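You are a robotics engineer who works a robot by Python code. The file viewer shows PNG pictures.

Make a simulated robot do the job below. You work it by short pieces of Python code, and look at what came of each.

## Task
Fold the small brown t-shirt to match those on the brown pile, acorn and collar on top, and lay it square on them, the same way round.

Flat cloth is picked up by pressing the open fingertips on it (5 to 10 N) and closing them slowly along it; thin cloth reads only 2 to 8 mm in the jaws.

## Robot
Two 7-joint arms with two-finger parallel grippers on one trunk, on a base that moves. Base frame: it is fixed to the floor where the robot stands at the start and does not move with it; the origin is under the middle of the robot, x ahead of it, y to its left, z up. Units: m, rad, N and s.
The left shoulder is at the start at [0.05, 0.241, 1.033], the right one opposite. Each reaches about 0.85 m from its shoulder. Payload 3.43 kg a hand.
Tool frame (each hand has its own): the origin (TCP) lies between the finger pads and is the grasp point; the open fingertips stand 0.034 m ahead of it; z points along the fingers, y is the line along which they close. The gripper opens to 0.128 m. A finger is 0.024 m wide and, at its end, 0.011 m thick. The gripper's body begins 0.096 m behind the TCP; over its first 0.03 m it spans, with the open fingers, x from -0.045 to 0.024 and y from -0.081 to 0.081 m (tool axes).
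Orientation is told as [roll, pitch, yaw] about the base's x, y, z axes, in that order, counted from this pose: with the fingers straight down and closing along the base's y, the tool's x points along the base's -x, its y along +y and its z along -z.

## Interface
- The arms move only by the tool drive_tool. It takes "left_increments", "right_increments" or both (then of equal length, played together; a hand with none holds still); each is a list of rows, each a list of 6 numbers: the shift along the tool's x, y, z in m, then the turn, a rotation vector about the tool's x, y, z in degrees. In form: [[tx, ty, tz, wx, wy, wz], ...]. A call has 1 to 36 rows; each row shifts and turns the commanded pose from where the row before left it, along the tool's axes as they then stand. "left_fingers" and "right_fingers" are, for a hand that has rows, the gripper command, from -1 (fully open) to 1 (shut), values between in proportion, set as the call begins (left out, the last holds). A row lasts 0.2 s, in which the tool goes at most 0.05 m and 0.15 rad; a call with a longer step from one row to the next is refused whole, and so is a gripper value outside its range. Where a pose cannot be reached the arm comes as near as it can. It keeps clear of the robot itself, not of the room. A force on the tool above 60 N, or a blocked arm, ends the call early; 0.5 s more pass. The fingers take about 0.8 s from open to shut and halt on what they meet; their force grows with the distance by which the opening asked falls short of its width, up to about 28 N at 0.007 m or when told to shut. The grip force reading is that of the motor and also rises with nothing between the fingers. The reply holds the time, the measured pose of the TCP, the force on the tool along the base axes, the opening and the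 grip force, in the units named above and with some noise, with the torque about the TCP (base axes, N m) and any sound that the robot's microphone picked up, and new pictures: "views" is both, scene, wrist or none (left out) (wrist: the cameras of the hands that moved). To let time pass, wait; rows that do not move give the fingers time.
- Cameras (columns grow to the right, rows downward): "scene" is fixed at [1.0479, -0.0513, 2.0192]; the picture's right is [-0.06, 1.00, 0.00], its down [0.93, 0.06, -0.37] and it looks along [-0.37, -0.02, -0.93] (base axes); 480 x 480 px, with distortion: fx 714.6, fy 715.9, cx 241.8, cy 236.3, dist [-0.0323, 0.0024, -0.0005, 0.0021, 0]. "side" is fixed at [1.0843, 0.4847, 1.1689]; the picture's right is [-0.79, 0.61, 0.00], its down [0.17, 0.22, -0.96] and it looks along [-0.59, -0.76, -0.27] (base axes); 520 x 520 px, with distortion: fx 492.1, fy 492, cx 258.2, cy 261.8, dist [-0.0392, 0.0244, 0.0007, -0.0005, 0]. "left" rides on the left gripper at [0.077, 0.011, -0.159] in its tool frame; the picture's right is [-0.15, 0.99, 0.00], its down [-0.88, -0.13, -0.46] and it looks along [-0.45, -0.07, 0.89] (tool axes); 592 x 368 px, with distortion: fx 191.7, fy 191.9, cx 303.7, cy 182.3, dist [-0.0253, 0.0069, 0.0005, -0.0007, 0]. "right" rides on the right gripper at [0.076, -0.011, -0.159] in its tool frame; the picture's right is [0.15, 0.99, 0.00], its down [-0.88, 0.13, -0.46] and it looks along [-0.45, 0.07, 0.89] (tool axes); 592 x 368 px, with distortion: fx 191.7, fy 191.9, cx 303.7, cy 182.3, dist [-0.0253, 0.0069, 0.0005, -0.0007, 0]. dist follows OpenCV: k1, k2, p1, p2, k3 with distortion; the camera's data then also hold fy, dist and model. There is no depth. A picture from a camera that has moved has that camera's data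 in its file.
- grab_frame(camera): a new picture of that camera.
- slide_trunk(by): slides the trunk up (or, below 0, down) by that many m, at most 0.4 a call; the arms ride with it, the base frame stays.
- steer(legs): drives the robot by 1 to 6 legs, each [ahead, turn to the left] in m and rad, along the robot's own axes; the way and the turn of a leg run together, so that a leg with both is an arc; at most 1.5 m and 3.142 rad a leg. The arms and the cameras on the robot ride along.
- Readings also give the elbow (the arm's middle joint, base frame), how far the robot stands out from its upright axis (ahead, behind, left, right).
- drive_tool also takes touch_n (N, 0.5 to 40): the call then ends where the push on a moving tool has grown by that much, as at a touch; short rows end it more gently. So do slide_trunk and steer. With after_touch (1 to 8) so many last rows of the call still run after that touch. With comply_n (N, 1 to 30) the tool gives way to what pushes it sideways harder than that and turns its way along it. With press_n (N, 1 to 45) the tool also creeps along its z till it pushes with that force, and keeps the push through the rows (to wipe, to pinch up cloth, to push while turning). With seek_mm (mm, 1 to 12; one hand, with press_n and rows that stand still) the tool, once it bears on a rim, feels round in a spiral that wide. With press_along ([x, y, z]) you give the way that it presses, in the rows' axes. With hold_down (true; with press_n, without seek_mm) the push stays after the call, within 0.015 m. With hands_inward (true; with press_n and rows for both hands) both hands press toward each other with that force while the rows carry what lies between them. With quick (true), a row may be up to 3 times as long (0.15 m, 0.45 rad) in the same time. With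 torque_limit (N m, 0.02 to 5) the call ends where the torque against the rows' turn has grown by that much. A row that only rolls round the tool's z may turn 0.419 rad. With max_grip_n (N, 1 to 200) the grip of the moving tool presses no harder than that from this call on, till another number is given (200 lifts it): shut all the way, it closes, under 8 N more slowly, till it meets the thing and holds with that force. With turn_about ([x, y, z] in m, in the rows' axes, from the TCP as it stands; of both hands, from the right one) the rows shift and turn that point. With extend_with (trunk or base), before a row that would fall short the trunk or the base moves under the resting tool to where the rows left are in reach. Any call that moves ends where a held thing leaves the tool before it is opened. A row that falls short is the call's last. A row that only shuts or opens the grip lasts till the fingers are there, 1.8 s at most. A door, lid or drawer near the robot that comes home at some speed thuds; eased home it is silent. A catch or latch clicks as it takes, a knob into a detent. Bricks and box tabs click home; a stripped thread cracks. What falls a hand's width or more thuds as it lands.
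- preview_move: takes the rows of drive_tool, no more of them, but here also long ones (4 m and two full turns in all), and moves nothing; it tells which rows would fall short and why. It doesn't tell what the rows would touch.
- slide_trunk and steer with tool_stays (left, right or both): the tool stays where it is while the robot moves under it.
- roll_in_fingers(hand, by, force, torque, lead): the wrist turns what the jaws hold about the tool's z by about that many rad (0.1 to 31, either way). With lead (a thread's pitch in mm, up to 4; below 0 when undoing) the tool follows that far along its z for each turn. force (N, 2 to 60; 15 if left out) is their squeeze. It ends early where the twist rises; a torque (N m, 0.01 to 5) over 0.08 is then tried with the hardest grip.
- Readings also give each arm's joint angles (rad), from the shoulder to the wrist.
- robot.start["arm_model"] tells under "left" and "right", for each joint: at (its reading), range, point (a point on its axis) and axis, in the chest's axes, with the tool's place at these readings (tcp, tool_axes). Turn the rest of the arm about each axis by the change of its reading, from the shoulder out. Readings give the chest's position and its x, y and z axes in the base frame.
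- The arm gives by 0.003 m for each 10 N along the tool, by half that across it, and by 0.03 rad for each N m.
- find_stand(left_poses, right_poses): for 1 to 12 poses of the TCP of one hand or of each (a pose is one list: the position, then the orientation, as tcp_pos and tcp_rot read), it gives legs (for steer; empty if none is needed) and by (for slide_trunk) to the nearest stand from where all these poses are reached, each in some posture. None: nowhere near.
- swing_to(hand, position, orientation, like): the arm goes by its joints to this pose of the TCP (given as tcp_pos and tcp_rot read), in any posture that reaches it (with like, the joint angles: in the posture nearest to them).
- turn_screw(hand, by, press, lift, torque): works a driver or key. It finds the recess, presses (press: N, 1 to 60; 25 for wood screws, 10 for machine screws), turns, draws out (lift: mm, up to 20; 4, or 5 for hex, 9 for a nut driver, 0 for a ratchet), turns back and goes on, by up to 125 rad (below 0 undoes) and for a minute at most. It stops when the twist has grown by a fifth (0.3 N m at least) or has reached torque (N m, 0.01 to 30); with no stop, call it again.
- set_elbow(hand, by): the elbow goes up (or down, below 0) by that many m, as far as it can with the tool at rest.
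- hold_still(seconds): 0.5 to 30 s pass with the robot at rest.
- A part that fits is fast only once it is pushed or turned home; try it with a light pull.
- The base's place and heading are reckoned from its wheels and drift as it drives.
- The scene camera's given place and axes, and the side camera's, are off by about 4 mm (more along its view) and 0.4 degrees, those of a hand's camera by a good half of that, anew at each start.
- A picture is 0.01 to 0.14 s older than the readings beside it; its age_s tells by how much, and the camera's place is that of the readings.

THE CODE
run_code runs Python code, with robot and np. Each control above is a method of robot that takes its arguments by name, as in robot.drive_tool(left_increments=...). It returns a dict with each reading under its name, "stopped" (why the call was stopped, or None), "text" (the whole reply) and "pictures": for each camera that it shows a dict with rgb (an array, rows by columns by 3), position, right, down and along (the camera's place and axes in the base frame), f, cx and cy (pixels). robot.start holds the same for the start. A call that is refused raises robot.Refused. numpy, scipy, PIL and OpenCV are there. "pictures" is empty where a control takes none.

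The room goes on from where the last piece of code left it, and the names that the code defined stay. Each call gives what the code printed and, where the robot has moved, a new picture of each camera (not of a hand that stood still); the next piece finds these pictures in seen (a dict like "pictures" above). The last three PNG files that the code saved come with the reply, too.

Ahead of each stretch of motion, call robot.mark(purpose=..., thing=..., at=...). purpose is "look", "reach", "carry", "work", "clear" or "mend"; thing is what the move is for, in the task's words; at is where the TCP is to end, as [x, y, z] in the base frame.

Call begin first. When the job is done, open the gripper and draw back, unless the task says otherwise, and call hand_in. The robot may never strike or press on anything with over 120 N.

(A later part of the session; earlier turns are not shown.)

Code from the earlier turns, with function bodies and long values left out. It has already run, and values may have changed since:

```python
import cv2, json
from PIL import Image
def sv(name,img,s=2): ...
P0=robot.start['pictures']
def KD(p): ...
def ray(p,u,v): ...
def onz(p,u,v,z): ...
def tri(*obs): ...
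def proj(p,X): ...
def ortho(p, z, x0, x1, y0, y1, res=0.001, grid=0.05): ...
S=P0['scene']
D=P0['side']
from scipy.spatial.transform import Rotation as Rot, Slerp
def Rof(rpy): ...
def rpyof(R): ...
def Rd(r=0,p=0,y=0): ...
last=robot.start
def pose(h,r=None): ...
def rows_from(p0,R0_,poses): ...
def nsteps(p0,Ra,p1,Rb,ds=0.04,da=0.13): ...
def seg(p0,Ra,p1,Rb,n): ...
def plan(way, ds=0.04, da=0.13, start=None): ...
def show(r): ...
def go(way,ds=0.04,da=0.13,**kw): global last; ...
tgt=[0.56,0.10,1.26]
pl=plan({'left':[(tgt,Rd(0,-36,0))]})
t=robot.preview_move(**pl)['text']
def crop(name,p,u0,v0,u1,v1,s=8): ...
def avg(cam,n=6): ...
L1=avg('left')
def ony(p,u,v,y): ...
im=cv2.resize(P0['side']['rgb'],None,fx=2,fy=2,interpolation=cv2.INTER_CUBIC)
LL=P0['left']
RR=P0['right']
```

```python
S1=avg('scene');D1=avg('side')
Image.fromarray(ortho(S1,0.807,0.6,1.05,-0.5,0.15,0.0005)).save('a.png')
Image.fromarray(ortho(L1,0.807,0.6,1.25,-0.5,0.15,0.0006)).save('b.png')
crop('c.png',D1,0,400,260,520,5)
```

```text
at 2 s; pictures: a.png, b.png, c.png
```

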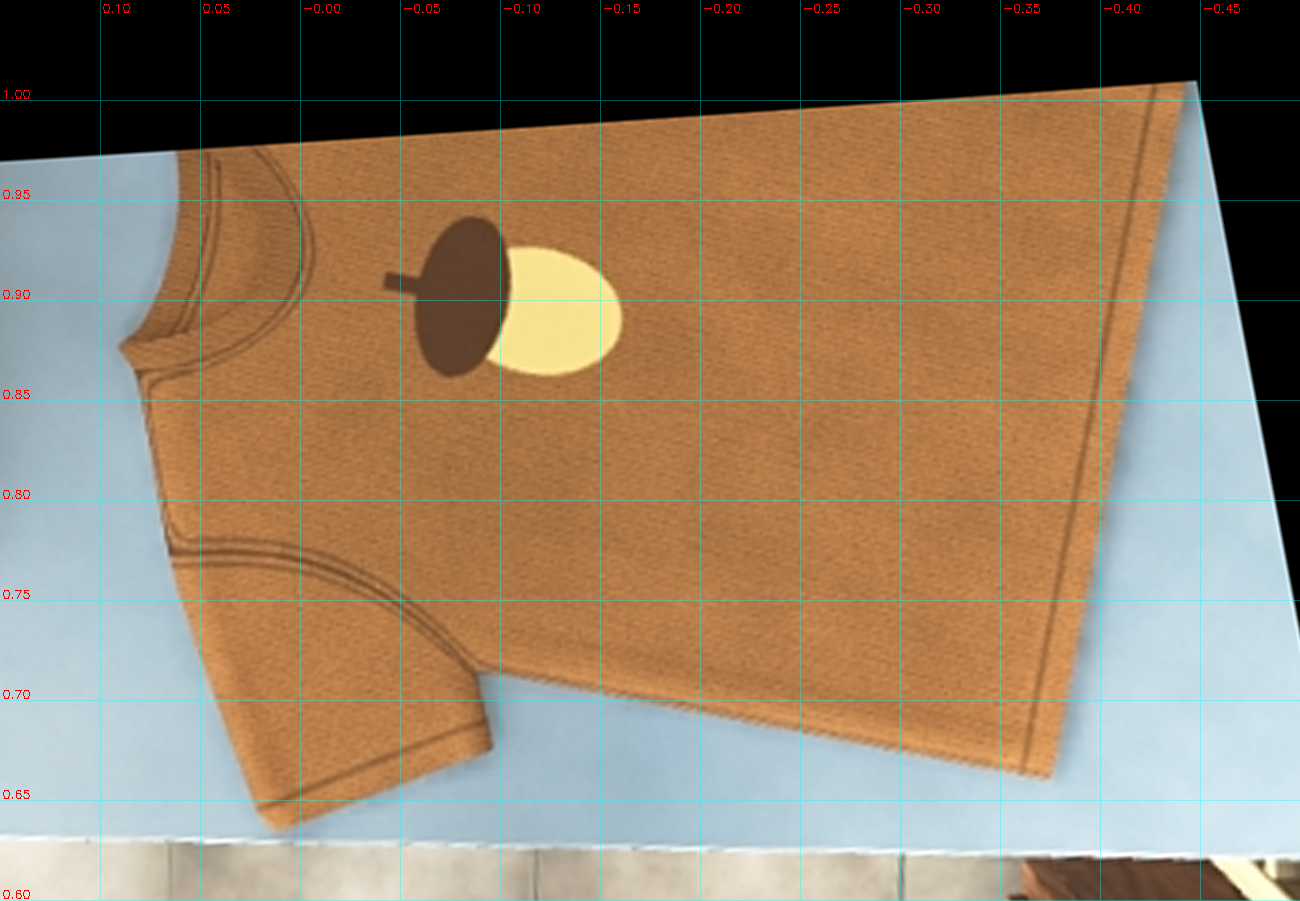

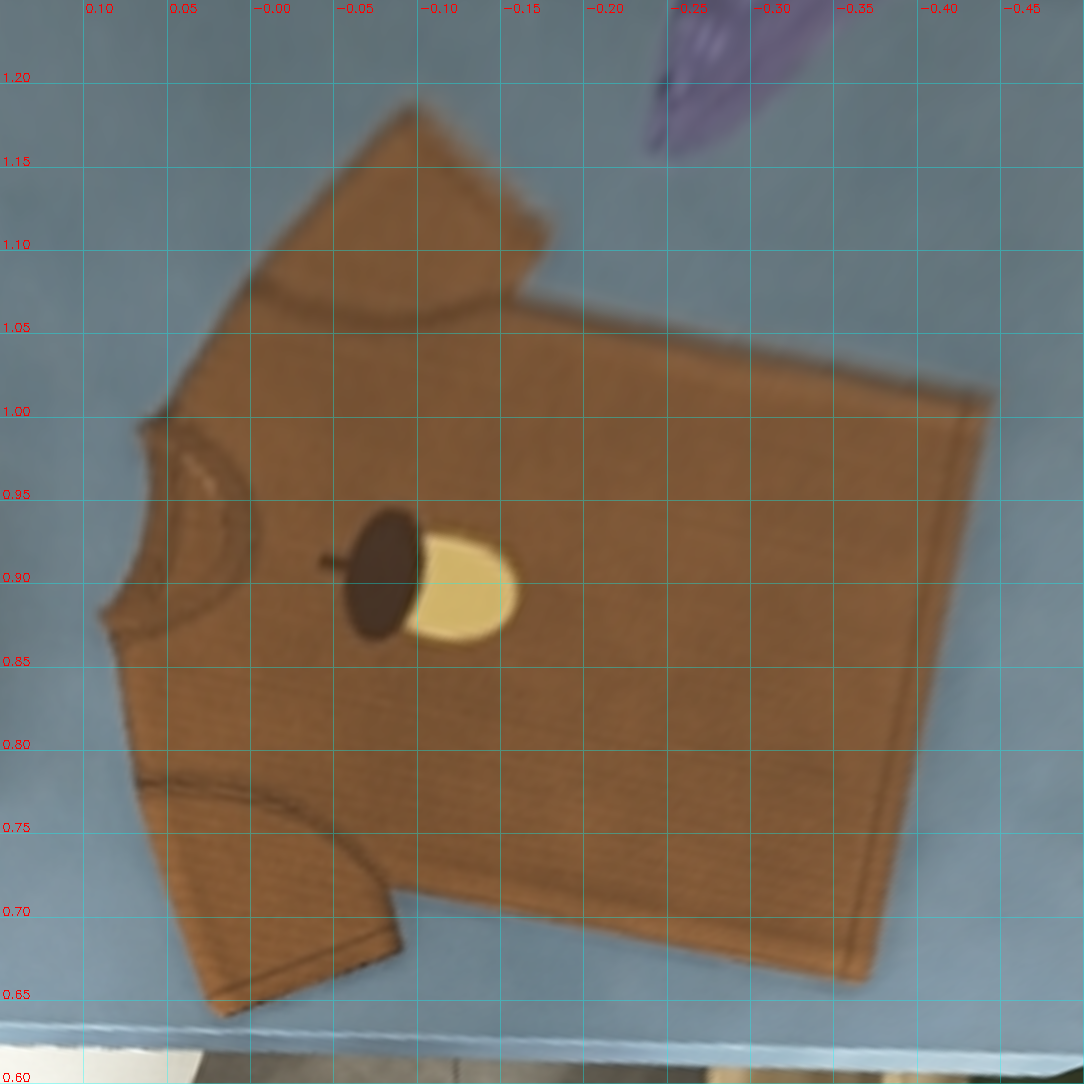

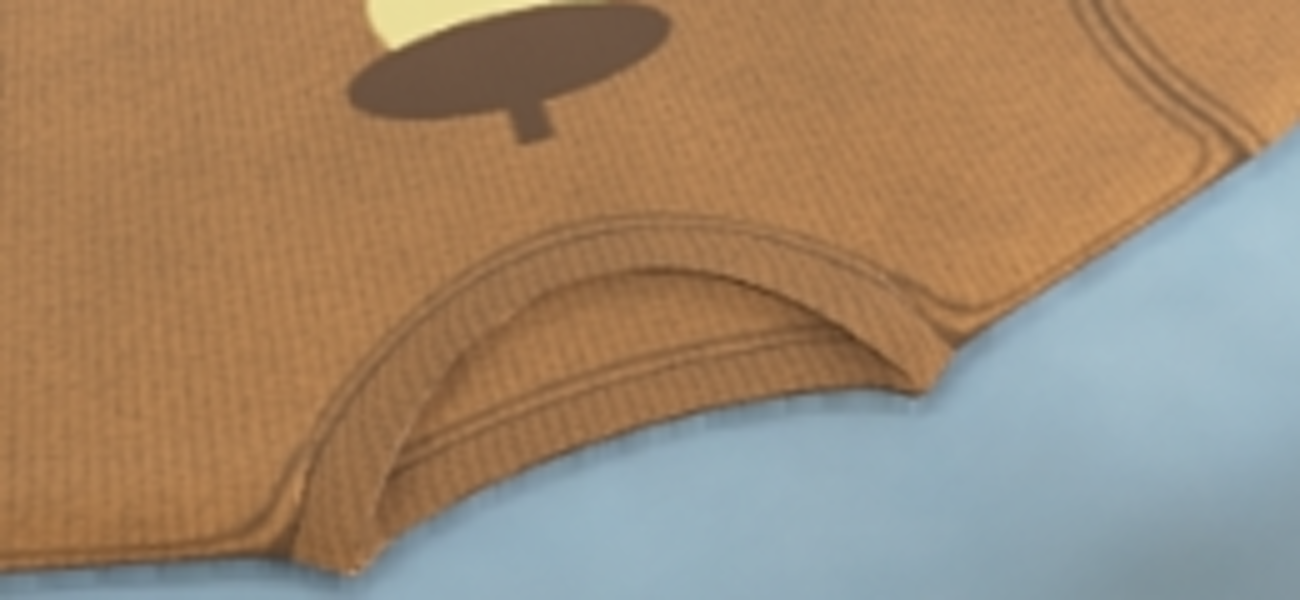

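```python
AM=robot.start['arm_model']
def fk(h,q):
    m=AM[h];R=np.eye(3);t=np.zeros(3);pts=[];axs=[]
    for i in range(7):
        p=R@np.array(m['point'][i])+t;a=R@np.array(m['axis'][i]);a/=np.linalg.norm(a)
        pts.append(p);axs.append(a)
        Ri=Rot.from_rotvec(a*(q[i]-m['at'][i])).as_matrix()
        R=Ri@R;t=Ri@(t-p)+p
    return R@np.array(m['tcp'])+t,R@np.array(m['tool_axes']).T,np.array(pts),np.array(axs)
def Rz(a):return Rot.from_euler('z',a).as_matrix()
def simik(h,q,base,poses,cz=1.033):
    q=np.array(q,float);B=Rz(base[2]);o=np.array([base[0],base[1],cz]);rng=np.array(AM[h]['range']);res=[]
    for P,Q in poses:
        Pc=B.T@(np.array(P)-o);Qc=B.T@Q
        for it in range(25):
            p,R,pts,axs=fk(h,q)
            e=np.r_[Pc-p,0.3*Rot.from_matrix(Qc@R.T).as_rotvec()]
            if np.linalg.norm(e)<3e-4:break
            J=np.vstack([np.cross(axs,p-pts).T,0.3*axs.T])
            for k in range(3):
                dq=J.T@np.linalg.solve(J@J.T+4e-4*np.eye(6),e)
                bad=((q+dq<rng[:,0])|(q+dq>rng[:,1]))
                if not bad.any():break
                J[:,bad]=0
            q=np.clip(q+np.clip(dq,-.2,.2),rng[:,0],rng[:,1])
        res.append((np.linalg.norm(e),q.copy(),B@pts[3]+o,B@pts[5]+o))
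    return res
def simway(h,q,base,way,cz=1.033):
    B=Rz(base[2]);o=np.array([base[0],base[1],cz]);p,R,_,_=fk(h,q);cur=(B@p+o,B@R)
    for P,Q in way:
        res=simik(h,q,base,seg(*cur,np.array(P,float),Q,nsteps(*cur,P,Q)),cz);q=res[-1][1];cur=(np.array(P,float),Q)
        print(h[0],np.round(P,2),'err %.3f'%max(r[0] for r in res),'q',np.round(q,2),'elb',np.round(res[-1][2],2),'min y %.2f'%min(r[2][1] for r in res))
    return q
for base in [(0.45,0.04,np.radians(-8)),(0.46,0.06,np.radians(-5))]:
    print(base)
    simway('left',last['left_joint angles'],base,[([0.98,0.08,1.1],Rd(0,-15,50)),([1.02,0.02,0.84],Rd(0,0,79)),([1.0,0.05,1.05],Rd(0,-0,79)),([1.04,0.12,1.25],Rot.from_euler('y',-35,degrees=True).as_matrix()@Rd(0,0,90)),([0.72,0.14,0.85],Rd(0,0,90)),([0.98,0.11,0.84],Rd(0,0,90))])
    simway('right',last['right_joint angles'],base,[([0.93,-0.41,0.95],Rd(0,0,-101)),([0.93,-0.41,0.84],Rd(0,0,-101)),([0.94,-0.39,1.05],Rd(0,-0,-101)),([1.04,-0.33,1.25],Rot.from_euler('y',-35,degrees=True).as_matrix()@Rd(0,0,-90)),([0.72,-0.31,0.85],Rd(0,0,-90)),([0.98,-0.31,0.84],Rd(0,0,-90))])
```

```text
(0.45, 0.04, np.float64(-0.13962634015954636))
l [0.98 0.08 1.1 ] err 0.000 q [ 2.36  0.11 -1.97  0.98 -1.04  1.85 -1.4 ] elb [0.76 0.26 1.25] min y 0.26
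l [1.02 0.02 0.84] err 0.000 q [ 1.91  0.1  -2.09  1.04 -1.02  1.36 -0.84] elb [0.83 0.25 1.13] min y 0.25
l [1.   0.05 1.05] err 0.000 q [ 2.21  0.1  -1.98  0.82 -0.89  1.78 -0.96] elb [0.79 0.25 1.21] min y 0.25
l [1.04 0.12 1.25] err 0.000 q [ 2.56  0.2  -2.02  0.83 -1.12  1.61 -0.91] elb [0.71 0.29 1.28] min y 0.26
l [0.72 0.14 0.85] err 0.000 q [ 2.46  0.58 -2.18  2.48 -1.1   1.02  0.11] elb [0.73 0.4  1.23] min y 0.32
l [0.98 0.11 0.84] err 0.000 q [ 2.08  0.4  -2.2   1.48 -1.04  1.24 -0.59] elb [0.81 0.34 1.16] min y 0.34
r [ 0.93 -0.41  0.95] err 0.000 q [-0.74  2.55  0.47  1.18 -0.74  1.42 -1.38] elb [ 0.63 -0.4   1.22] min y -0.41
r [ 0.93 -0.41  0.84] err 0.000 q [-0.88  2.51  0.43  1.31 -0.8   1.17 -1.33] elb [ 0.65 -0.41  1.18] min y -0.41
r [ 0.94 -0.39  1.05] err 0.000 q [-0.85  2.56  0.96  0.89 -1.01  1.82 -1.32] elb [ 0.65 -0.39  1.2 ] min y -0.40
r [ 1.04 -0.33  1.25] err 0.046 q [-0.74  2.57  1.47  0.89 -1.34  1.52 -1.35] elb [ 0.65 -0.39  1.2 ] min y -0.39
r [ 0.72 -0.31  0.85] err 0.018 q [-1.11  1.77  1.29  2.32 -1.39  1.63 -0.76] elb [ 0.5  -0.51  1.06] min y -0.51
r [ 0.98 -0.31  0.84] err 0.027 q [-1.15  2.44  1.03  1.37 -1.21  1.34 -1.16] elb [ 0.67 -0.42  1.12] min y -0.51
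(0.46, 0.06, np.float64(-0.08726646259971647))
l [0.98 0.08 1.1 ] err 0.000 q [ 2.34 -0.01 -1.94  0.88 -1.03  1.86 -1.41] elb [0.76 0.25 1.24] min y 0.25
l [1.02 0.02 0.84] err 0.000 q [ 1.89 -0.03 -2.07  0.93 -1.01  1.39 -0.85] elb [0.82 0.24 1.12] min y 0.24
l [1.   0.05 1.05] err 0.000 q [ 2.18 -0.04 -1.95  0.7  -0.89  1.8  -0.98] elb [0.78 0.24 1.2 ] min y 0.24
l [1.04 0.12 1.25] err 0.000 q [ 2.54  0.09 -1.99  0.75 -1.09  1.61 -0.91] elb [0.71 0.29 1.28] min y 0.26
l [0.72 0.14 0.85] err 0.000 q [ 2.44  0.43 -2.12  2.43 -1.05  0.97  0.12] elb [0.73 0.39 1.25] min y 0.32
l [0.98 0.11 0.84] err 0.000 q [ 2.06  0.28 -2.17  1.42 -1.01  1.24 -0.58] elb [0.81 0.34 1.16] min y 0.34
r [ 0.93 -0.41  0.95] err 0.000 q [-0.63  2.46  0.35  1.25 -0.76  1.41 -1.41] elb [ 0.63 -0.39  1.22] min y -0.39
r [ 0.93 -0.41  0.84] err 0.000 q [-0.78  2.42  0.32  1.37 -0.82  1.15 -1.36] elb [ 0.65 -0.4   1.19] min y -0.40
r [ 0.94 -0.39  1.05] err 0.000 q [-0.63  2.56  0.5   0.99 -0.74  1.69 -1.43] elb [ 0.64 -0.36  1.24] min y -0.40
r [ 1.04 -0.33  1.25] err 0.019 q [-0.8   2.56  1.57  0.78 -1.49  1.68 -1.43] elb [ 0.67 -0.35  1.22] min y -0.36
r [ 0.72 -0.31  0.85] err 0.000 q [-1.12  1.59  1.33  2.36 -1.41  1.71 -0.83] elb [ 0.49 -0.5   1.04] min y -0.50
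r [ 0.98 -0.31  0.84] err 0.000 q [-1.15  2.41  1.    1.31 -1.2   1.39 -1.21] elb [ 0.7  -0.4   1.12] min y -0.49
at 2 s; pictures: none, as the robot has not moved
```

```python
print('mortar',onz(D,248,214,0.92),'bowl',onz(D,326,191,0.92),'scale',onz(D,292,187,0.92),'kettle',onz(D,390,192,0.92))
m=onz(D,248,212,0.92);print('pestle top',ony(D,243,157,m[1]))
qR=np.array(last['right_joint angles'])
base0=(0,0,0)
q0=np.array([2.45,0.45,-1.9,1.55,-0.76,1.7,-0.9])
for P in ([0.42,-0.24,1.06],[0.40,-0.30,1.06]):
    res=simik('right',q0,base0,[(np.array(P),Rd(0,0,-90))]*3);qt=res[-1][1];print(np.round(qt,2),res[-1][0],np.round(res[-1][2],2))
    for a in np.linspace(0,1,9):
        p,R,pts,_=fk('right',qR+(qt-qR)*a);print('  %.2f'%a,'tcp',np.round(p+[0,0,1.033],2),'z',np.round(R[:,2],2),'elb',np.round(pts[3]+[0,0,1.033],2),'wrist',np.round(pts[5]+[0,0,1.033],2))
```

```text
mortar [ 0.26843395 -0.62254414  0.92      ] bowl [-0.25606534 -0.83549249  0.92      ] scale [-0.23277827 -1.00363506  0.92      ] kettle [-0.42991265 -0.67204199  0.92      ]
pestle top [ 0.26546145 -0.64857405  1.07700925]
[ 2.53  0.72 -2.07  1.6  -0.88  1.75 -0.81] 4.942290276364625e-05 [ 0.2  -0.43  1.23]
  0.00 tcp [ 0.38 -0.27  1.08] z [ 0.  0. -1.] elb [ 0.14 -0.44  1.26] wrist [ 0.38 -0.27  1.31]
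  0.12 tcp [ 0.36 -0.37  1.09] z [ 0.12  0.14 -0.98] elb [ 0.06 -0.49  1.22] wrist [ 0.33 -0.4   1.33]
  0.25 tcp [ 0.34 -0.43  1.07] z [ 0.2   0.34 -0.92] elb [ 0.02 -0.52  1.16] wrist [ 0.29 -0.51  1.29]
  0.38 tcp [ 0.34 -0.43  1.03] z [ 0.21  0.53 -0.82] elb [ 0.02 -0.55  1.09] wrist [ 0.29 -0.56  1.22]
  0.50 tcp [ 0.37 -0.39  1.  ] z [ 0.13  0.67 -0.73] elb [ 0.07 -0.55  1.04] wrist [ 0.34 -0.55  1.18]
  0.62 tcp [ 0.4  -0.32  1.  ] z [-0.    0.69 -0.73] elb [ 0.13 -0.54  1.03] wrist [ 0.4  -0.49  1.17]
  0.75 tcp [ 0.41 -0.26  1.01] z [-0.11  0.57 -0.82] elb [ 0.19 -0.51  1.07] wrist [ 0.44 -0.4   1.2 ]
  0.88 tcp [ 0.42 -0.23  1.03] z [-0.11  0.32 -0.94] elb [ 0.22 -0.48  1.15] wrist [ 0.44 -0.31  1.25]
  1.00 tcp [ 0.42 -0.24  1.06] z [ 0.  0. -1.] elb [ 0.2  -0.43  1.23] wrist [ 0.42 -0.24  1.3 ]
[ 2.62  0.87 -2.14  1.66 -0.93  1.82 -0.89] 9.69089697884408e-06 [ 0.17 -0.47  1.21]
  0.00 tcp [ 0.38 -0.27  1.08] z [ 0.  0. -1.] elb [ 0.14 -0.44  1.26] wrist [ 0.38 -0.27  1.31]
  0.12 tcp [ 0.36 -0.37  1.1 ] z [ 0.12  0.11 -0.99] elb [ 0.06 -0.48  1.23] wrist [ 0.33 -0.4   1.33]
  0.25 tcp [ 0.33 -0.43  1.07] z [ 0.19  0.29 -0.94] elb [ 0.01 -0.52  1.17] wrist [ 0.28 -0.5   1.3 ]
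  0.38 tcp [ 0.33 -0.44  1.03] z [ 0.21  0.47 -0.86] elb [ 0.01 -0.54  1.1 ] wrist [ 0.28 -0.55  1.24]
  0.50 tcp [ 0.35 -0.41  1.  ] z [ 0.14  0.6  -0.78] elb [ 0.05 -0.55  1.05] wrist [ 0.32 -0.55  1.19]
  0.62 tcp [ 0.38 -0.36  0.99] z [ 0.03  0.63 -0.78] elb [ 0.1  -0.55  1.04] wrist [ 0.37 -0.51  1.18]
  0.75 tcp [ 0.39 -0.31  1.  ] z [-0.06  0.52 -0.85] elb [ 0.16 -0.53  1.07] wrist [ 0.41 -0.43  1.2 ]
  0.88 tcp [ 0.4  -0.28  1.02] z [-0.07  0.3  -0.95] elb [ 0.18 -0.5   1.14] wrist [ 0.42 -0.35  1.25]
  1.00 tcp [ 0.4  -0.3   1.06] z [ 0.  0. -1.] elb [ 0.17 -0.47  1.21] wrist [ 0.4 -0.3  1.3]
at 2 s; pictures: none, as the robot has not moved
```

```python
ang=np.radians(-10.7);V=np.array([np.cos(ang),np.sin(ang),0]);U=np.array([-np.sin(ang),np.cos(ang),0]);Z=np.array([0,0,1.])
HC=np.array([0.6615,-0.376,0])+0.181*V
def SP(s,l,z): return HC+s*V+l*U+z*Z
def tilt(axis,deg): return Rot.from_rotvec(np.array(axis)*np.radians(deg)).as_matrix()
RL=Rd(0,0,79.3);RR_=Rd(0,0,-100.7)
base=(0.39,0.09,ang)
for cz in (1.033,1.10):
  print('cz',cz)
  for h,q,l,Rh in(('left',last['left_joint angles'],0.46,RL),('right',[2.53,0.72,-2.07,1.6,-0.88,1.75,-0.81],0.016,RR_)):
    way=[(SP(-0.093,l,0.95),Rh),(SP(-0.093,l,0.84),Rh),(SP(-0.10,l+0.11,1.21),Rh),(SP(0.12,l+0.11,1.01),Rh),(SP(-0.06,l+0.11,0.845),tilt(U,-30)@Rh),(SP(-0.06,l+0.11,0.95),tilt(U,-10)@Rh)]
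    if h=='left': way+=[(SP(0.08,0.355,0.95),Rd(0,0,130)),(SP(0.08,0.355,0.84),tilt(U,10)@Rd(0,0,169.3))]
    else: way+=[(SP(-0.06,0.30,0.95),Rd(0,0,-150)),(SP(-0.06,0.355,0.84),tilt(U,-12)@Rd(0,0,169.3))]
    simway(h,q,base,way,cz)
```

```text
cz 1.033
l [0.83 0.06 0.95] err 0.000 q [ 2.3   0.26 -2.04  1.57 -0.86  1.39 -0.51] elb [0.72 0.34 1.23] min y 0.31
l [0.83 0.06 0.84] err 0.000 q [ 2.15  0.24 -2.16  1.68 -1.    1.14 -0.43] elb [0.75 0.33 1.19] min y 0.33
l [0.85 0.17 1.21] err 0.000 q [ 2.7   0.17 -2.37  0.88 -0.46  2.   -1.08] elb [0.63 0.33 1.31] min y 0.33
l [1.06 0.13 1.01] err 0.028 q [ 2.01 -0.05 -2.47  0.23 -0.6   1.76 -1.37] elb [0.76 0.24 1.15] min y 0.23
l [0.89 0.16 0.84] err 0.000 q [ 2.47  0.42 -2.55  2.18 -1.76  0.71  0.1 ] elb [0.69 0.4  1.25] min y 0.27
l [0.89 0.16 0.95] err 0.000 q [ 2.5   0.49 -2.32  1.76 -0.95  1.19 -0.67] elb [0.69 0.41 1.25] min y 0.41
l [ 0.98 -0.08  0.95] err 0.034 q [ 1.92 -0.4  -2.35  0.2  -0.63  1.66 -0.15] elb [0.72 0.14 1.12] min y 0.14
l [ 0.98 -0.08  0.84] err 0.050 q [ 1.73 -0.4  -2.53  0.2  -0.47  1.6   0.51] elb [0.74 0.14 1.06] min y 0.14
r [ 0.75 -0.38  0.95] err 0.000 q [ 2.44  1.07 -2.24  1.64 -1.19  1.67 -1.12] elb [ 0.46 -0.44  1.15] min y -0.44
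r [ 0.75 -0.38  0.84] err 0.000 q [ 2.27  1.13 -2.33  1.75 -1.31  1.42 -1.08] elb [ 0.46 -0.45  1.12] min y -0.45
r [ 0.76 -0.27  1.21] err 0.002 q [ 2.77  0.34 -2.55  0.93 -0.54  2.   -1.33] elb [ 0.5  -0.27  1.3 ] min y -0.44
r [ 0.98 -0.31  1.01] err 0.025 q [ 2.01  0.13 -2.55  0.24 -0.61  1.76 -1.56] elb [ 0.67 -0.24  1.15] min y -0.27
r [ 0.8  -0.27  0.84] err 0.000 q [ 2.46  0.99 -2.55  2.21 -1.84  0.92 -0.36] elb [ 0.47 -0.43  1.16] min y -0.43
r [ 0.8  -0.27  0.95] err 0.000 q [ 2.53  0.81 -2.37  1.79 -1.1   1.32 -0.87] elb [ 0.49 -0.39  1.21] min y -0.42
r [ 0.84 -0.1   0.95] err 0.000 q [ 2.41  0.27 -2.31  1.52 -0.71  1.31  0.1 ] elb [ 0.59 -0.26  1.25] min y -0.38
r [ 0.85 -0.05  0.84] err 0.000 q [ 2.44 -0.02 -2.53  1.75 -0.75  0.72  1.03] elb [ 0.61 -0.18  1.26] min y -0.26
cz 1.1
l [0.83 0.06 0.95] err 0.000 q [ 2.21  0.26 -2.1   1.65 -0.95  1.24 -0.45] elb [0.74 0.33 1.27] min y 0.31
l [0.83 0.06 0.84] err 0.000 q [ 2.04  0.2  -2.23  1.69 -1.11  1.02 -0.37] elb [0.77 0.31 1.23] min y 0.31
l [0.85 0.17 1.21] err 0.000 q [ 2.54  0.4  -1.99  1.22 -0.75  1.9  -0.81] elb [0.67 0.39 1.34] min y 0.33
l [1.06 0.13 1.01] err 0.013 q [ 1.87 -0.04 -2.13  0.22 -0.96  1.72 -1.35] elb [0.77 0.23 1.18] min y 0.23
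l [0.89 0.16 0.84] err 0.000 q [ 2.22  0.45 -2.52  2.17 -2.07  0.79  0.3 ] elb [0.74 0.4  1.26] min y 0.31
l [0.89 0.16 0.95] err 0.000 q [ 2.38  0.5  -2.35  1.85 -1.09  1.06 -0.57] elb [0.71 0.41 1.29] min y 0.39
l [ 0.98 -0.08  0.95] err 0.028 q [ 1.83 -0.31 -2.1   0.38 -0.93  1.53 -0.05] elb [0.74 0.16 1.16] min y 0.16
l [ 0.98 -0.08  0.84] err 0.053 q [ 1.67 -0.31 -2.3   0.38 -0.74  1.43  0.59] elb [0.75 0.16 1.11] min y 0.15
r [ 0.75 -0.38  0.95] err 0.000 q [ 2.35  1.12 -2.3   1.72 -1.26  1.52 -1.09] elb [ 0.46 -0.45  1.2 ] min y -0.45
r [ 0.75 -0.38  0.84] err 0.000 q [ 2.14  1.12 -2.38  1.76 -1.38  1.25 -1.06] elb [ 0.47 -0.45  1.17] min y -0.45
r [ 0.76 -0.27  1.21] err 0.000 q [ 2.58  0.64 -2.06  1.25 -0.88  1.98 -1.01] elb [ 0.51 -0.35  1.31] min y -0.45
r [ 0.98 -0.31  1.01] err 0.009 q [ 1.84  0.12 -2.13  0.13 -1.02  1.76 -1.58] elb [ 0.69 -0.23  1.17] min y -0.35
r [ 0.8  -0.27  0.84] err 0.000 q [ 2.22  1.   -2.53  2.2  -2.11  0.86 -0.2 ] elb [ 0.5  -0.43  1.19] min y -0.43
r [ 0.8  -0.27  0.95] err 0.000 q [ 2.41  0.85 -2.39  1.87 -1.23  1.19 -0.79] elb [ 0.5  -0.41  1.25] min y -0.42
r [ 0.84 -0.1   0.95] err 0.000 q [ 2.28  0.31 -2.29  1.6  -0.86  1.19  0.19] elb [ 0.61 -0.28  1.29] min y -0.39
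r [ 0.85 -0.05  0.84] err 0.000 q [ 2.27 -0.03 -2.54  1.75 -0.98  0.62  1.21] elb [ 0.64 -0.18  1.29] min y -0.27
at 2 s; pictures: none, as the robot has not moved
```

```python
robot.mark(purpose='reach',thing='small brown t-shirt',at=[0.75,-0.375,0.84])
last=robot.steer(legs=[[0.10,0.597]]);show(last);print(last['stands out'])
L2=avg('left')
sv('a.png',L2['rgb'],2.5)
Image.fromarray(ortho(L2,0.807,0.5,1.4,-0.6,0.8,0.00125,0.1)).save('b.png')
```

```text
left [0.5047 0.4224 1.2603] [  0.  -35.9  33.8] F [0.0, -0.9, 0.5] gap 0.128 gf 0.0 elb [0.146, 0.381, 1.279]
right [0.5603 0.0179 1.0756] [ 0.  -0.1 33.5] F [1.9, 1.2, -1.8] gap 0.128 gf 0.0 elb [0.452, -0.258, 1.256]
t 4.2 stopped None base [0.0922, 0.027, 0.584] chest [0.0935, 0.0294, 1.0329]
[0.59, 0.28, 0.33, 0.51]
at 4 s; pictures: scene, right, left, side, a.png, b.png
```

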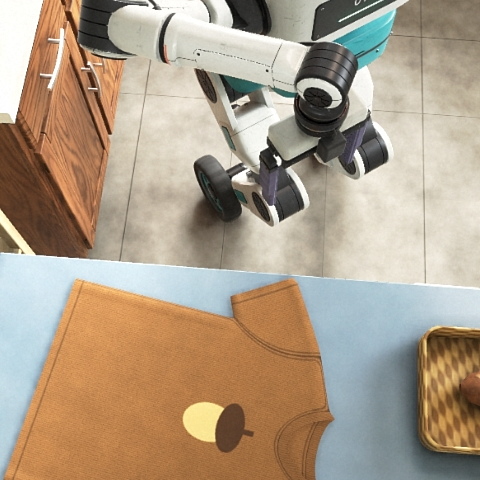

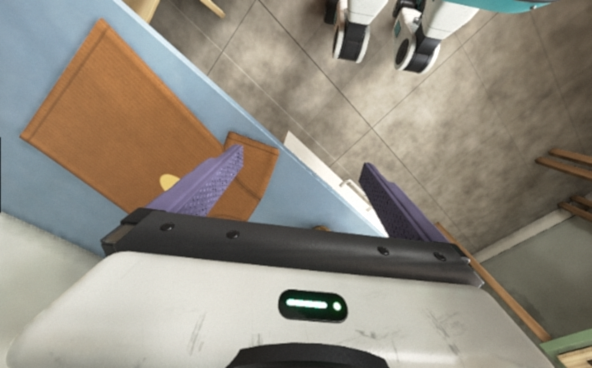

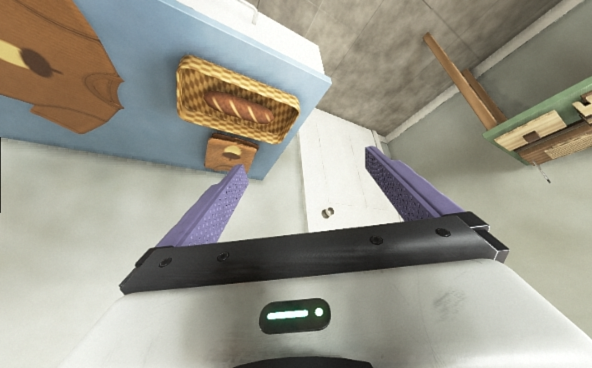

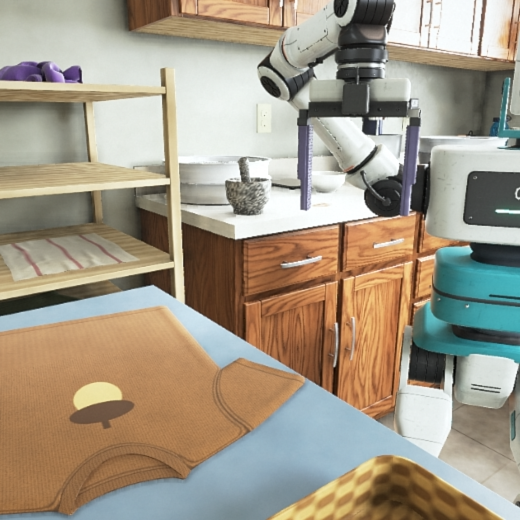

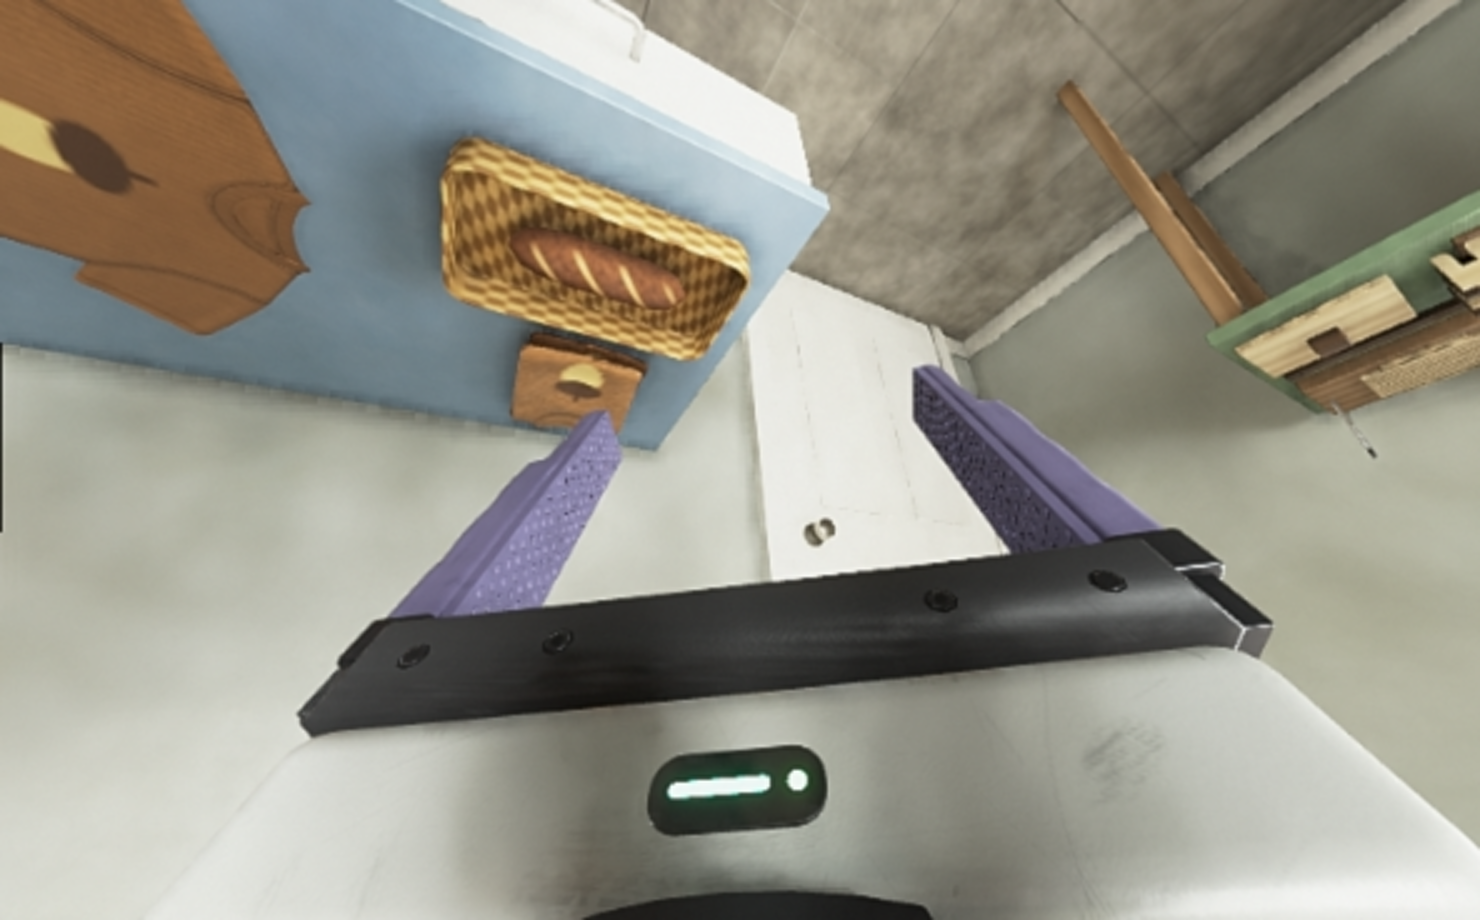

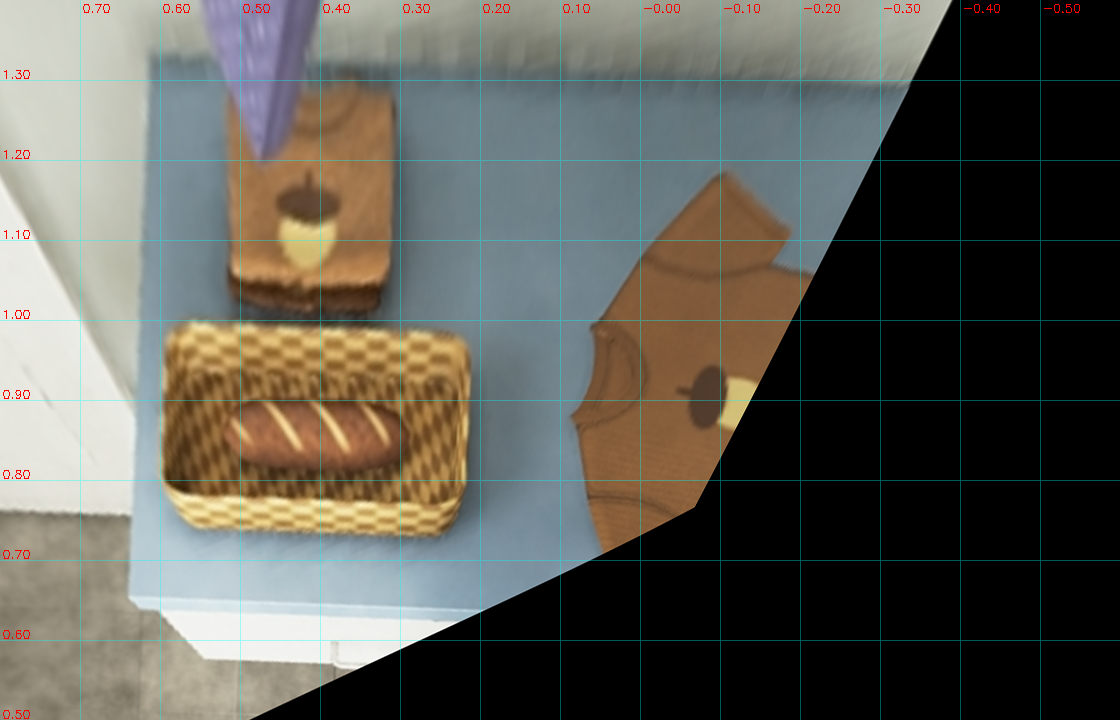

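```python
R2=avg('right')
bx,by,bh=last['robot x, y, heading']
rel=np.array([0.42,-0.28,1.07])
qt=simik('right',[2.53,0.6,-2.07,1.6,-0.88,1.75,-0.81],(0,0,0),[(rel,Rd(0,0,-90))]*3)[-1][1];print(qt)
Pw=Rz(bh)@rel+[bx,by,0]
last=robot.swing_to(hand='right',position=[float(a) for a in Pw],orientation=[0,0,float(bh-np.pi/2)],like=[float(a) for a in qt]);show(last);print(last['right_joint angles'])
```

```text
[ 2.57036145  0.78170852 -2.10728593  1.56354523 -0.9111816   1.8102532
 -0.89870541]
Traceback (most recent call last):
  File "code13", line 7, in <module>
    last=robot.swing_to(hand='right',position=[float(a) for a in Pw],orientation=[0,0,float(bh-np.pi/2)],like=[float(a) for a in qt]);show(last);print(last['right_joint angles'])
Refused: it found no way there; nothing moved
at 4 s; pictures: scene, side
```

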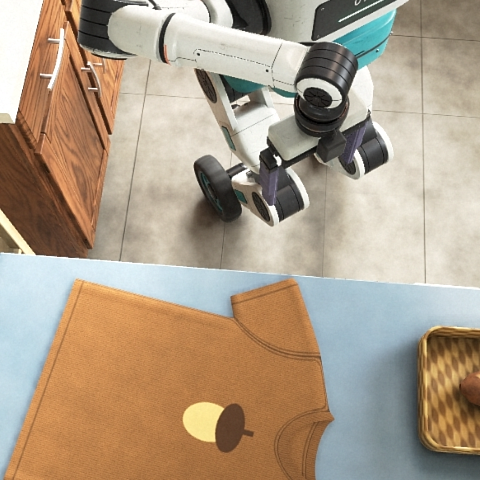

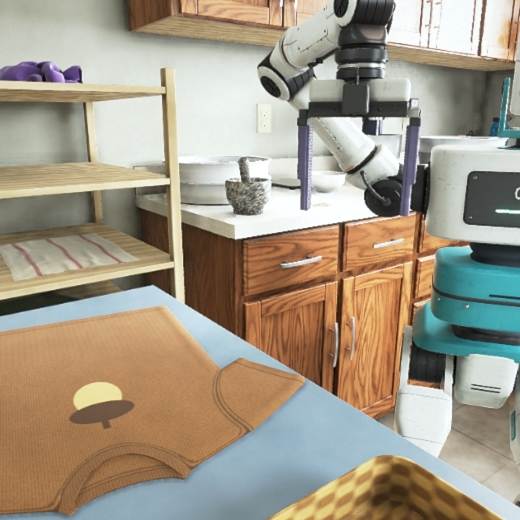

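```python
qR=np.array(last['right_joint angles']);p0=fk('right',qR)[0]
cands=[]
for x in(0.36,0.42,0.46):
 for y in(-0.28,-0.38):
  for z in(0.97,1.02):
   for seed in([2.53,0.6,-2.07,1.6,-0.88,1.75,-0.81],[2.0,1.0,-1.7,1.6,-1.1,1.75,-0.81],[2.7,1.0,-2.4,1.6,-1.1,1.75,-0.81]):
    rr=simik('right',seed,(0,0,0),[(np.array([x,y,z]),Rd(0,0,-90))]*3)[-1];qt=rr[1]
    path=np.array([fk('right',qR+(qt-qR)*a)[0] for a in np.linspace(0,1,15)]);p1=path[-1]
    sink=min(p0[2],p1[2])-path[:,2].min()
    d=p1-p0;tt=np.clip((path-p0)@d/(d@d),0,1);dev=np.linalg.norm(path-p0-tt[:,None]*d,axis=1).max()
    cands.append((round(sink,3),round(dev,3),x,y,z,np.round(qt,2),np.round(rr[2],2)))
for c in sorted(cands,key=lambda c:c[0])[:20]:print(c)
```

```text
(np.float64(0.011), np.float64(0.16), 0.36, -0.28, 0.97, array([ 2.62,  1.  , -2.23,  2.02, -1.  ,  1.61, -0.72]), array([ 0.15, -0.49,  1.18]))
(np.float64(0.011), np.float64(0.159), 0.36, -0.28, 0.97, array([ 2.68,  0.98, -2.31,  2.03, -0.98,  1.58, -0.74]), array([ 0.15, -0.49,  1.19]))
(np.float64(0.012), np.float64(0.166), 0.36, -0.28, 0.97, array([ 2.17,  1.1 , -1.67,  2.03, -1.13,  1.83, -0.6 ]), array([ 0.18, -0.51,  1.12]))
(np.float64(0.014), np.float64(0.164), 0.36, -0.38, 1.02, array([ 2.2 ,  1.2 , -1.9 ,  1.8 , -1.25,  1.75, -0.97]), array([ 0.16, -0.52,  1.1 ]))
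(np.float64(0.017), np.float64(0.126), 0.36, -0.38, 0.97, array([ 2.19,  1.31, -1.69,  1.93, -1.25,  1.95, -0.9 ]), array([ 0.13, -0.54,  1.09]))
(np.float64(0.023), np.float64(0.175), 0.42, -0.28, 0.97, array([ 2.48,  0.88, -2.2 ,  1.8 , -1.02,  1.58, -0.83]), array([ 0.19, -0.47,  1.19]))
(np.float64(0.023), np.float64(0.172), 0.42, -0.28, 0.97, array([ 2.54,  0.85, -2.29,  1.8 , -0.99,  1.54, -0.86]), array([ 0.18, -0.46,  1.2 ]))
(np.float64(0.024), np.float64(0.187), 0.42, -0.28, 0.97, array([ 2.11,  0.97, -1.7 ,  1.8 , -1.2 ,  1.81, -0.72]), array([ 0.22, -0.49,  1.13]))
(np.float64(0.026), np.float64(0.124), 0.36, -0.38, 0.97, array([ 2.78,  1.22, -2.41,  1.93, -1.13,  1.76, -0.98]), array([ 0.11, -0.53,  1.14]))
(np.float64(0.026), np.float64(0.124), 0.36, -0.38, 0.97, array([ 2.78,  1.22, -2.41,  1.93, -1.13,  1.76, -0.98]), array([ 0.11, -0.53,  1.14]))
(np.float64(0.029), np.float64(0.154), 0.42, -0.38, 0.97, array([ 2.12,  1.16, -1.71,  1.71, -1.3 ,  1.9 , -1.  ]), array([ 0.17, -0.52,  1.1 ]))
(np.float64(0.03), np.float64(0.155), 0.36, -0.28, 1.02, array([ 2.66,  0.96, -2.16,  1.92, -0.92,  1.72, -0.75]), array([ 0.15, -0.49,  1.2 ]))
(np.float64(0.03), np.float64(0.16), 0.36, -0.28, 1.02, array([ 2.23,  1.04, -1.62,  1.92, -1.06,  1.94, -0.6 ]), array([ 0.19, -0.5 ,  1.14]))
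(np.float64(0.03), np.float64(0.153), 0.36, -0.28, 1.02, array([ 2.73,  0.93, -2.26,  1.92, -0.89,  1.68, -0.78]), array([ 0.14, -0.48,  1.21]))
(np.float64(0.034), np.float64(0.2), 0.46, -0.28, 0.97, array([ 2.07,  0.88, -1.71,  1.63, -1.24,  1.8 , -0.8 ]), array([ 0.24, -0.47,  1.13]))
(np.float64(0.035), np.float64(0.187), 0.46, -0.28, 0.97, array([ 2.4 ,  0.8 , -2.18,  1.63, -1.03,  1.58, -0.91]), array([ 0.21, -0.45,  1.19]))
(np.float64(0.035), np.float64(0.182), 0.46, -0.28, 0.97, array([ 2.46,  0.76, -2.28,  1.63, -0.98,  1.53, -0.94]), array([ 0.21, -0.44,  1.21]))
(np.float64(0.039), np.float64(0.144), 0.42, -0.38, 0.97, array([ 2.58,  1.06, -2.34,  1.71, -1.12,  1.68, -1.08]), array([ 0.15, -0.5 ,  1.17]))
(np.float64(0.039), np.float64(0.175), 0.46, -0.38, 0.97, array([ 2.08,  1.05, -1.72,  1.54, -1.33,  1.87, -1.07]), array([ 0.2 , -0.5 ,  1.11]))
(np.float64(0.04), np.float64(0.143), 0.42, -0.38, 0.97, array([ 2.6 ,  1.05, -2.37,  1.71, -1.11,  1.67, -1.09]), array([ 0.15, -0.5 ,  1.17]))
at 4 s; pictures: none, as the robot has not moved
```

```python
rel=np.array([0.42,-0.28,0.97]);qt=[2.54,0.85,-2.29,1.8,-0.99,1.54,-0.86]
Pw=Rz(bh)@rel+[bx,by,0]
last=robot.swing_to(hand='right',position=[float(a) for a in Pw],orientation=[0,0,float(bh-np.pi/2)],like=qt);show(last);print(last['right_joint angles'],last['stands out'])
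```

```text
left [0.5048 0.4225 1.2602] [  0.  -35.9  33.8] F [0.5, 0.3, 0.5] gap 0.128 gf 0.1 elb [0.146, 0.382, 1.279]
right [0.5971 0.0249 0.9698] [  0.    0.2 -56.5] F [-0.5, 0.6, -0.3] gap 0.128 gf 0.0 elb [0.508, -0.263, 1.192]
t 10.7 stopped None base [0.0923, 0.0271, 0.584] chest [0.0937, 0.0294, 1.0333]
[2.498, 0.894, -2.215, 1.813, -1.021, 1.581, -0.829] [0.59, 0.28, 0.33, 0.55]
at 11 s; pictures: scene, right, side
```

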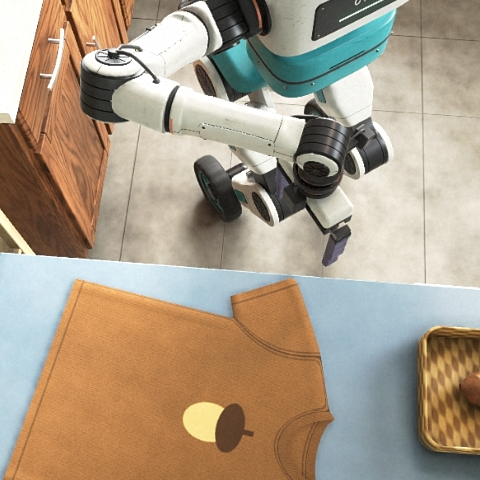

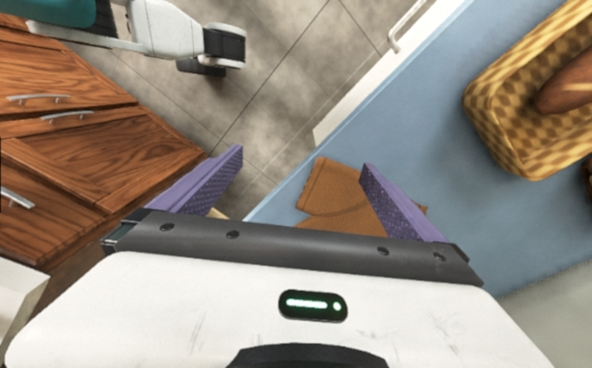

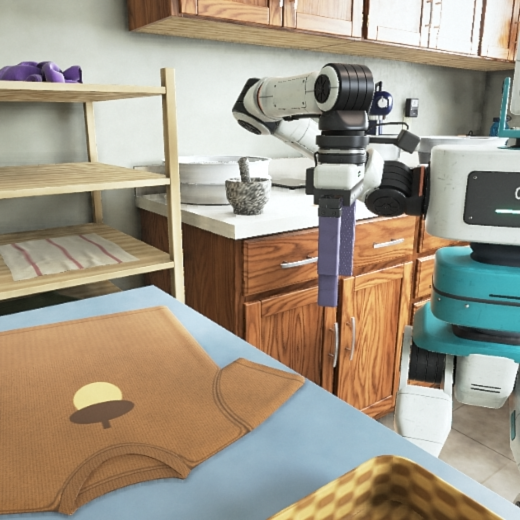

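```python
last=robot.steer(legs=[[0.05,0],[0.272,-0.771]]);show(last);print(last['stands out'])
L3=avg('left');R3=avg('right')
sv('a.png',L3['rgb'],2.5)
Image.fromarray(ortho(L3,0.807,0.6,1.4,-0.6,0.7,0.00125,0.05)).save('b.png')
Image.fromarray(ortho(R3,0.807,0.6,1.1,-0.55,0.15,0.0006,0.05)).save('c.png')
```

```text
left [0.9659 0.1146 1.2604] [  0.  -35.9  -9.4] F [-1.0, -0.5, 1.1] gap 0.128 gf 0.1 elb [0.677, 0.331, 1.279]
right [ 0.762  -0.2382  0.9704] [  0.1  -0.1 -99.7] F [-0.2, 0.2, 0.0] gap 0.128 gf 0.0 elb [0.501, -0.387, 1.192]
t 13.9 stopped None base [0.3959, 0.1096, -0.17] chest [0.3976, 0.1092, 1.0333]
[0.59, 0.28, 0.33, 0.54]
at 14 s; pictures: scene, right, left, side, a.png, b.png, c.png
```

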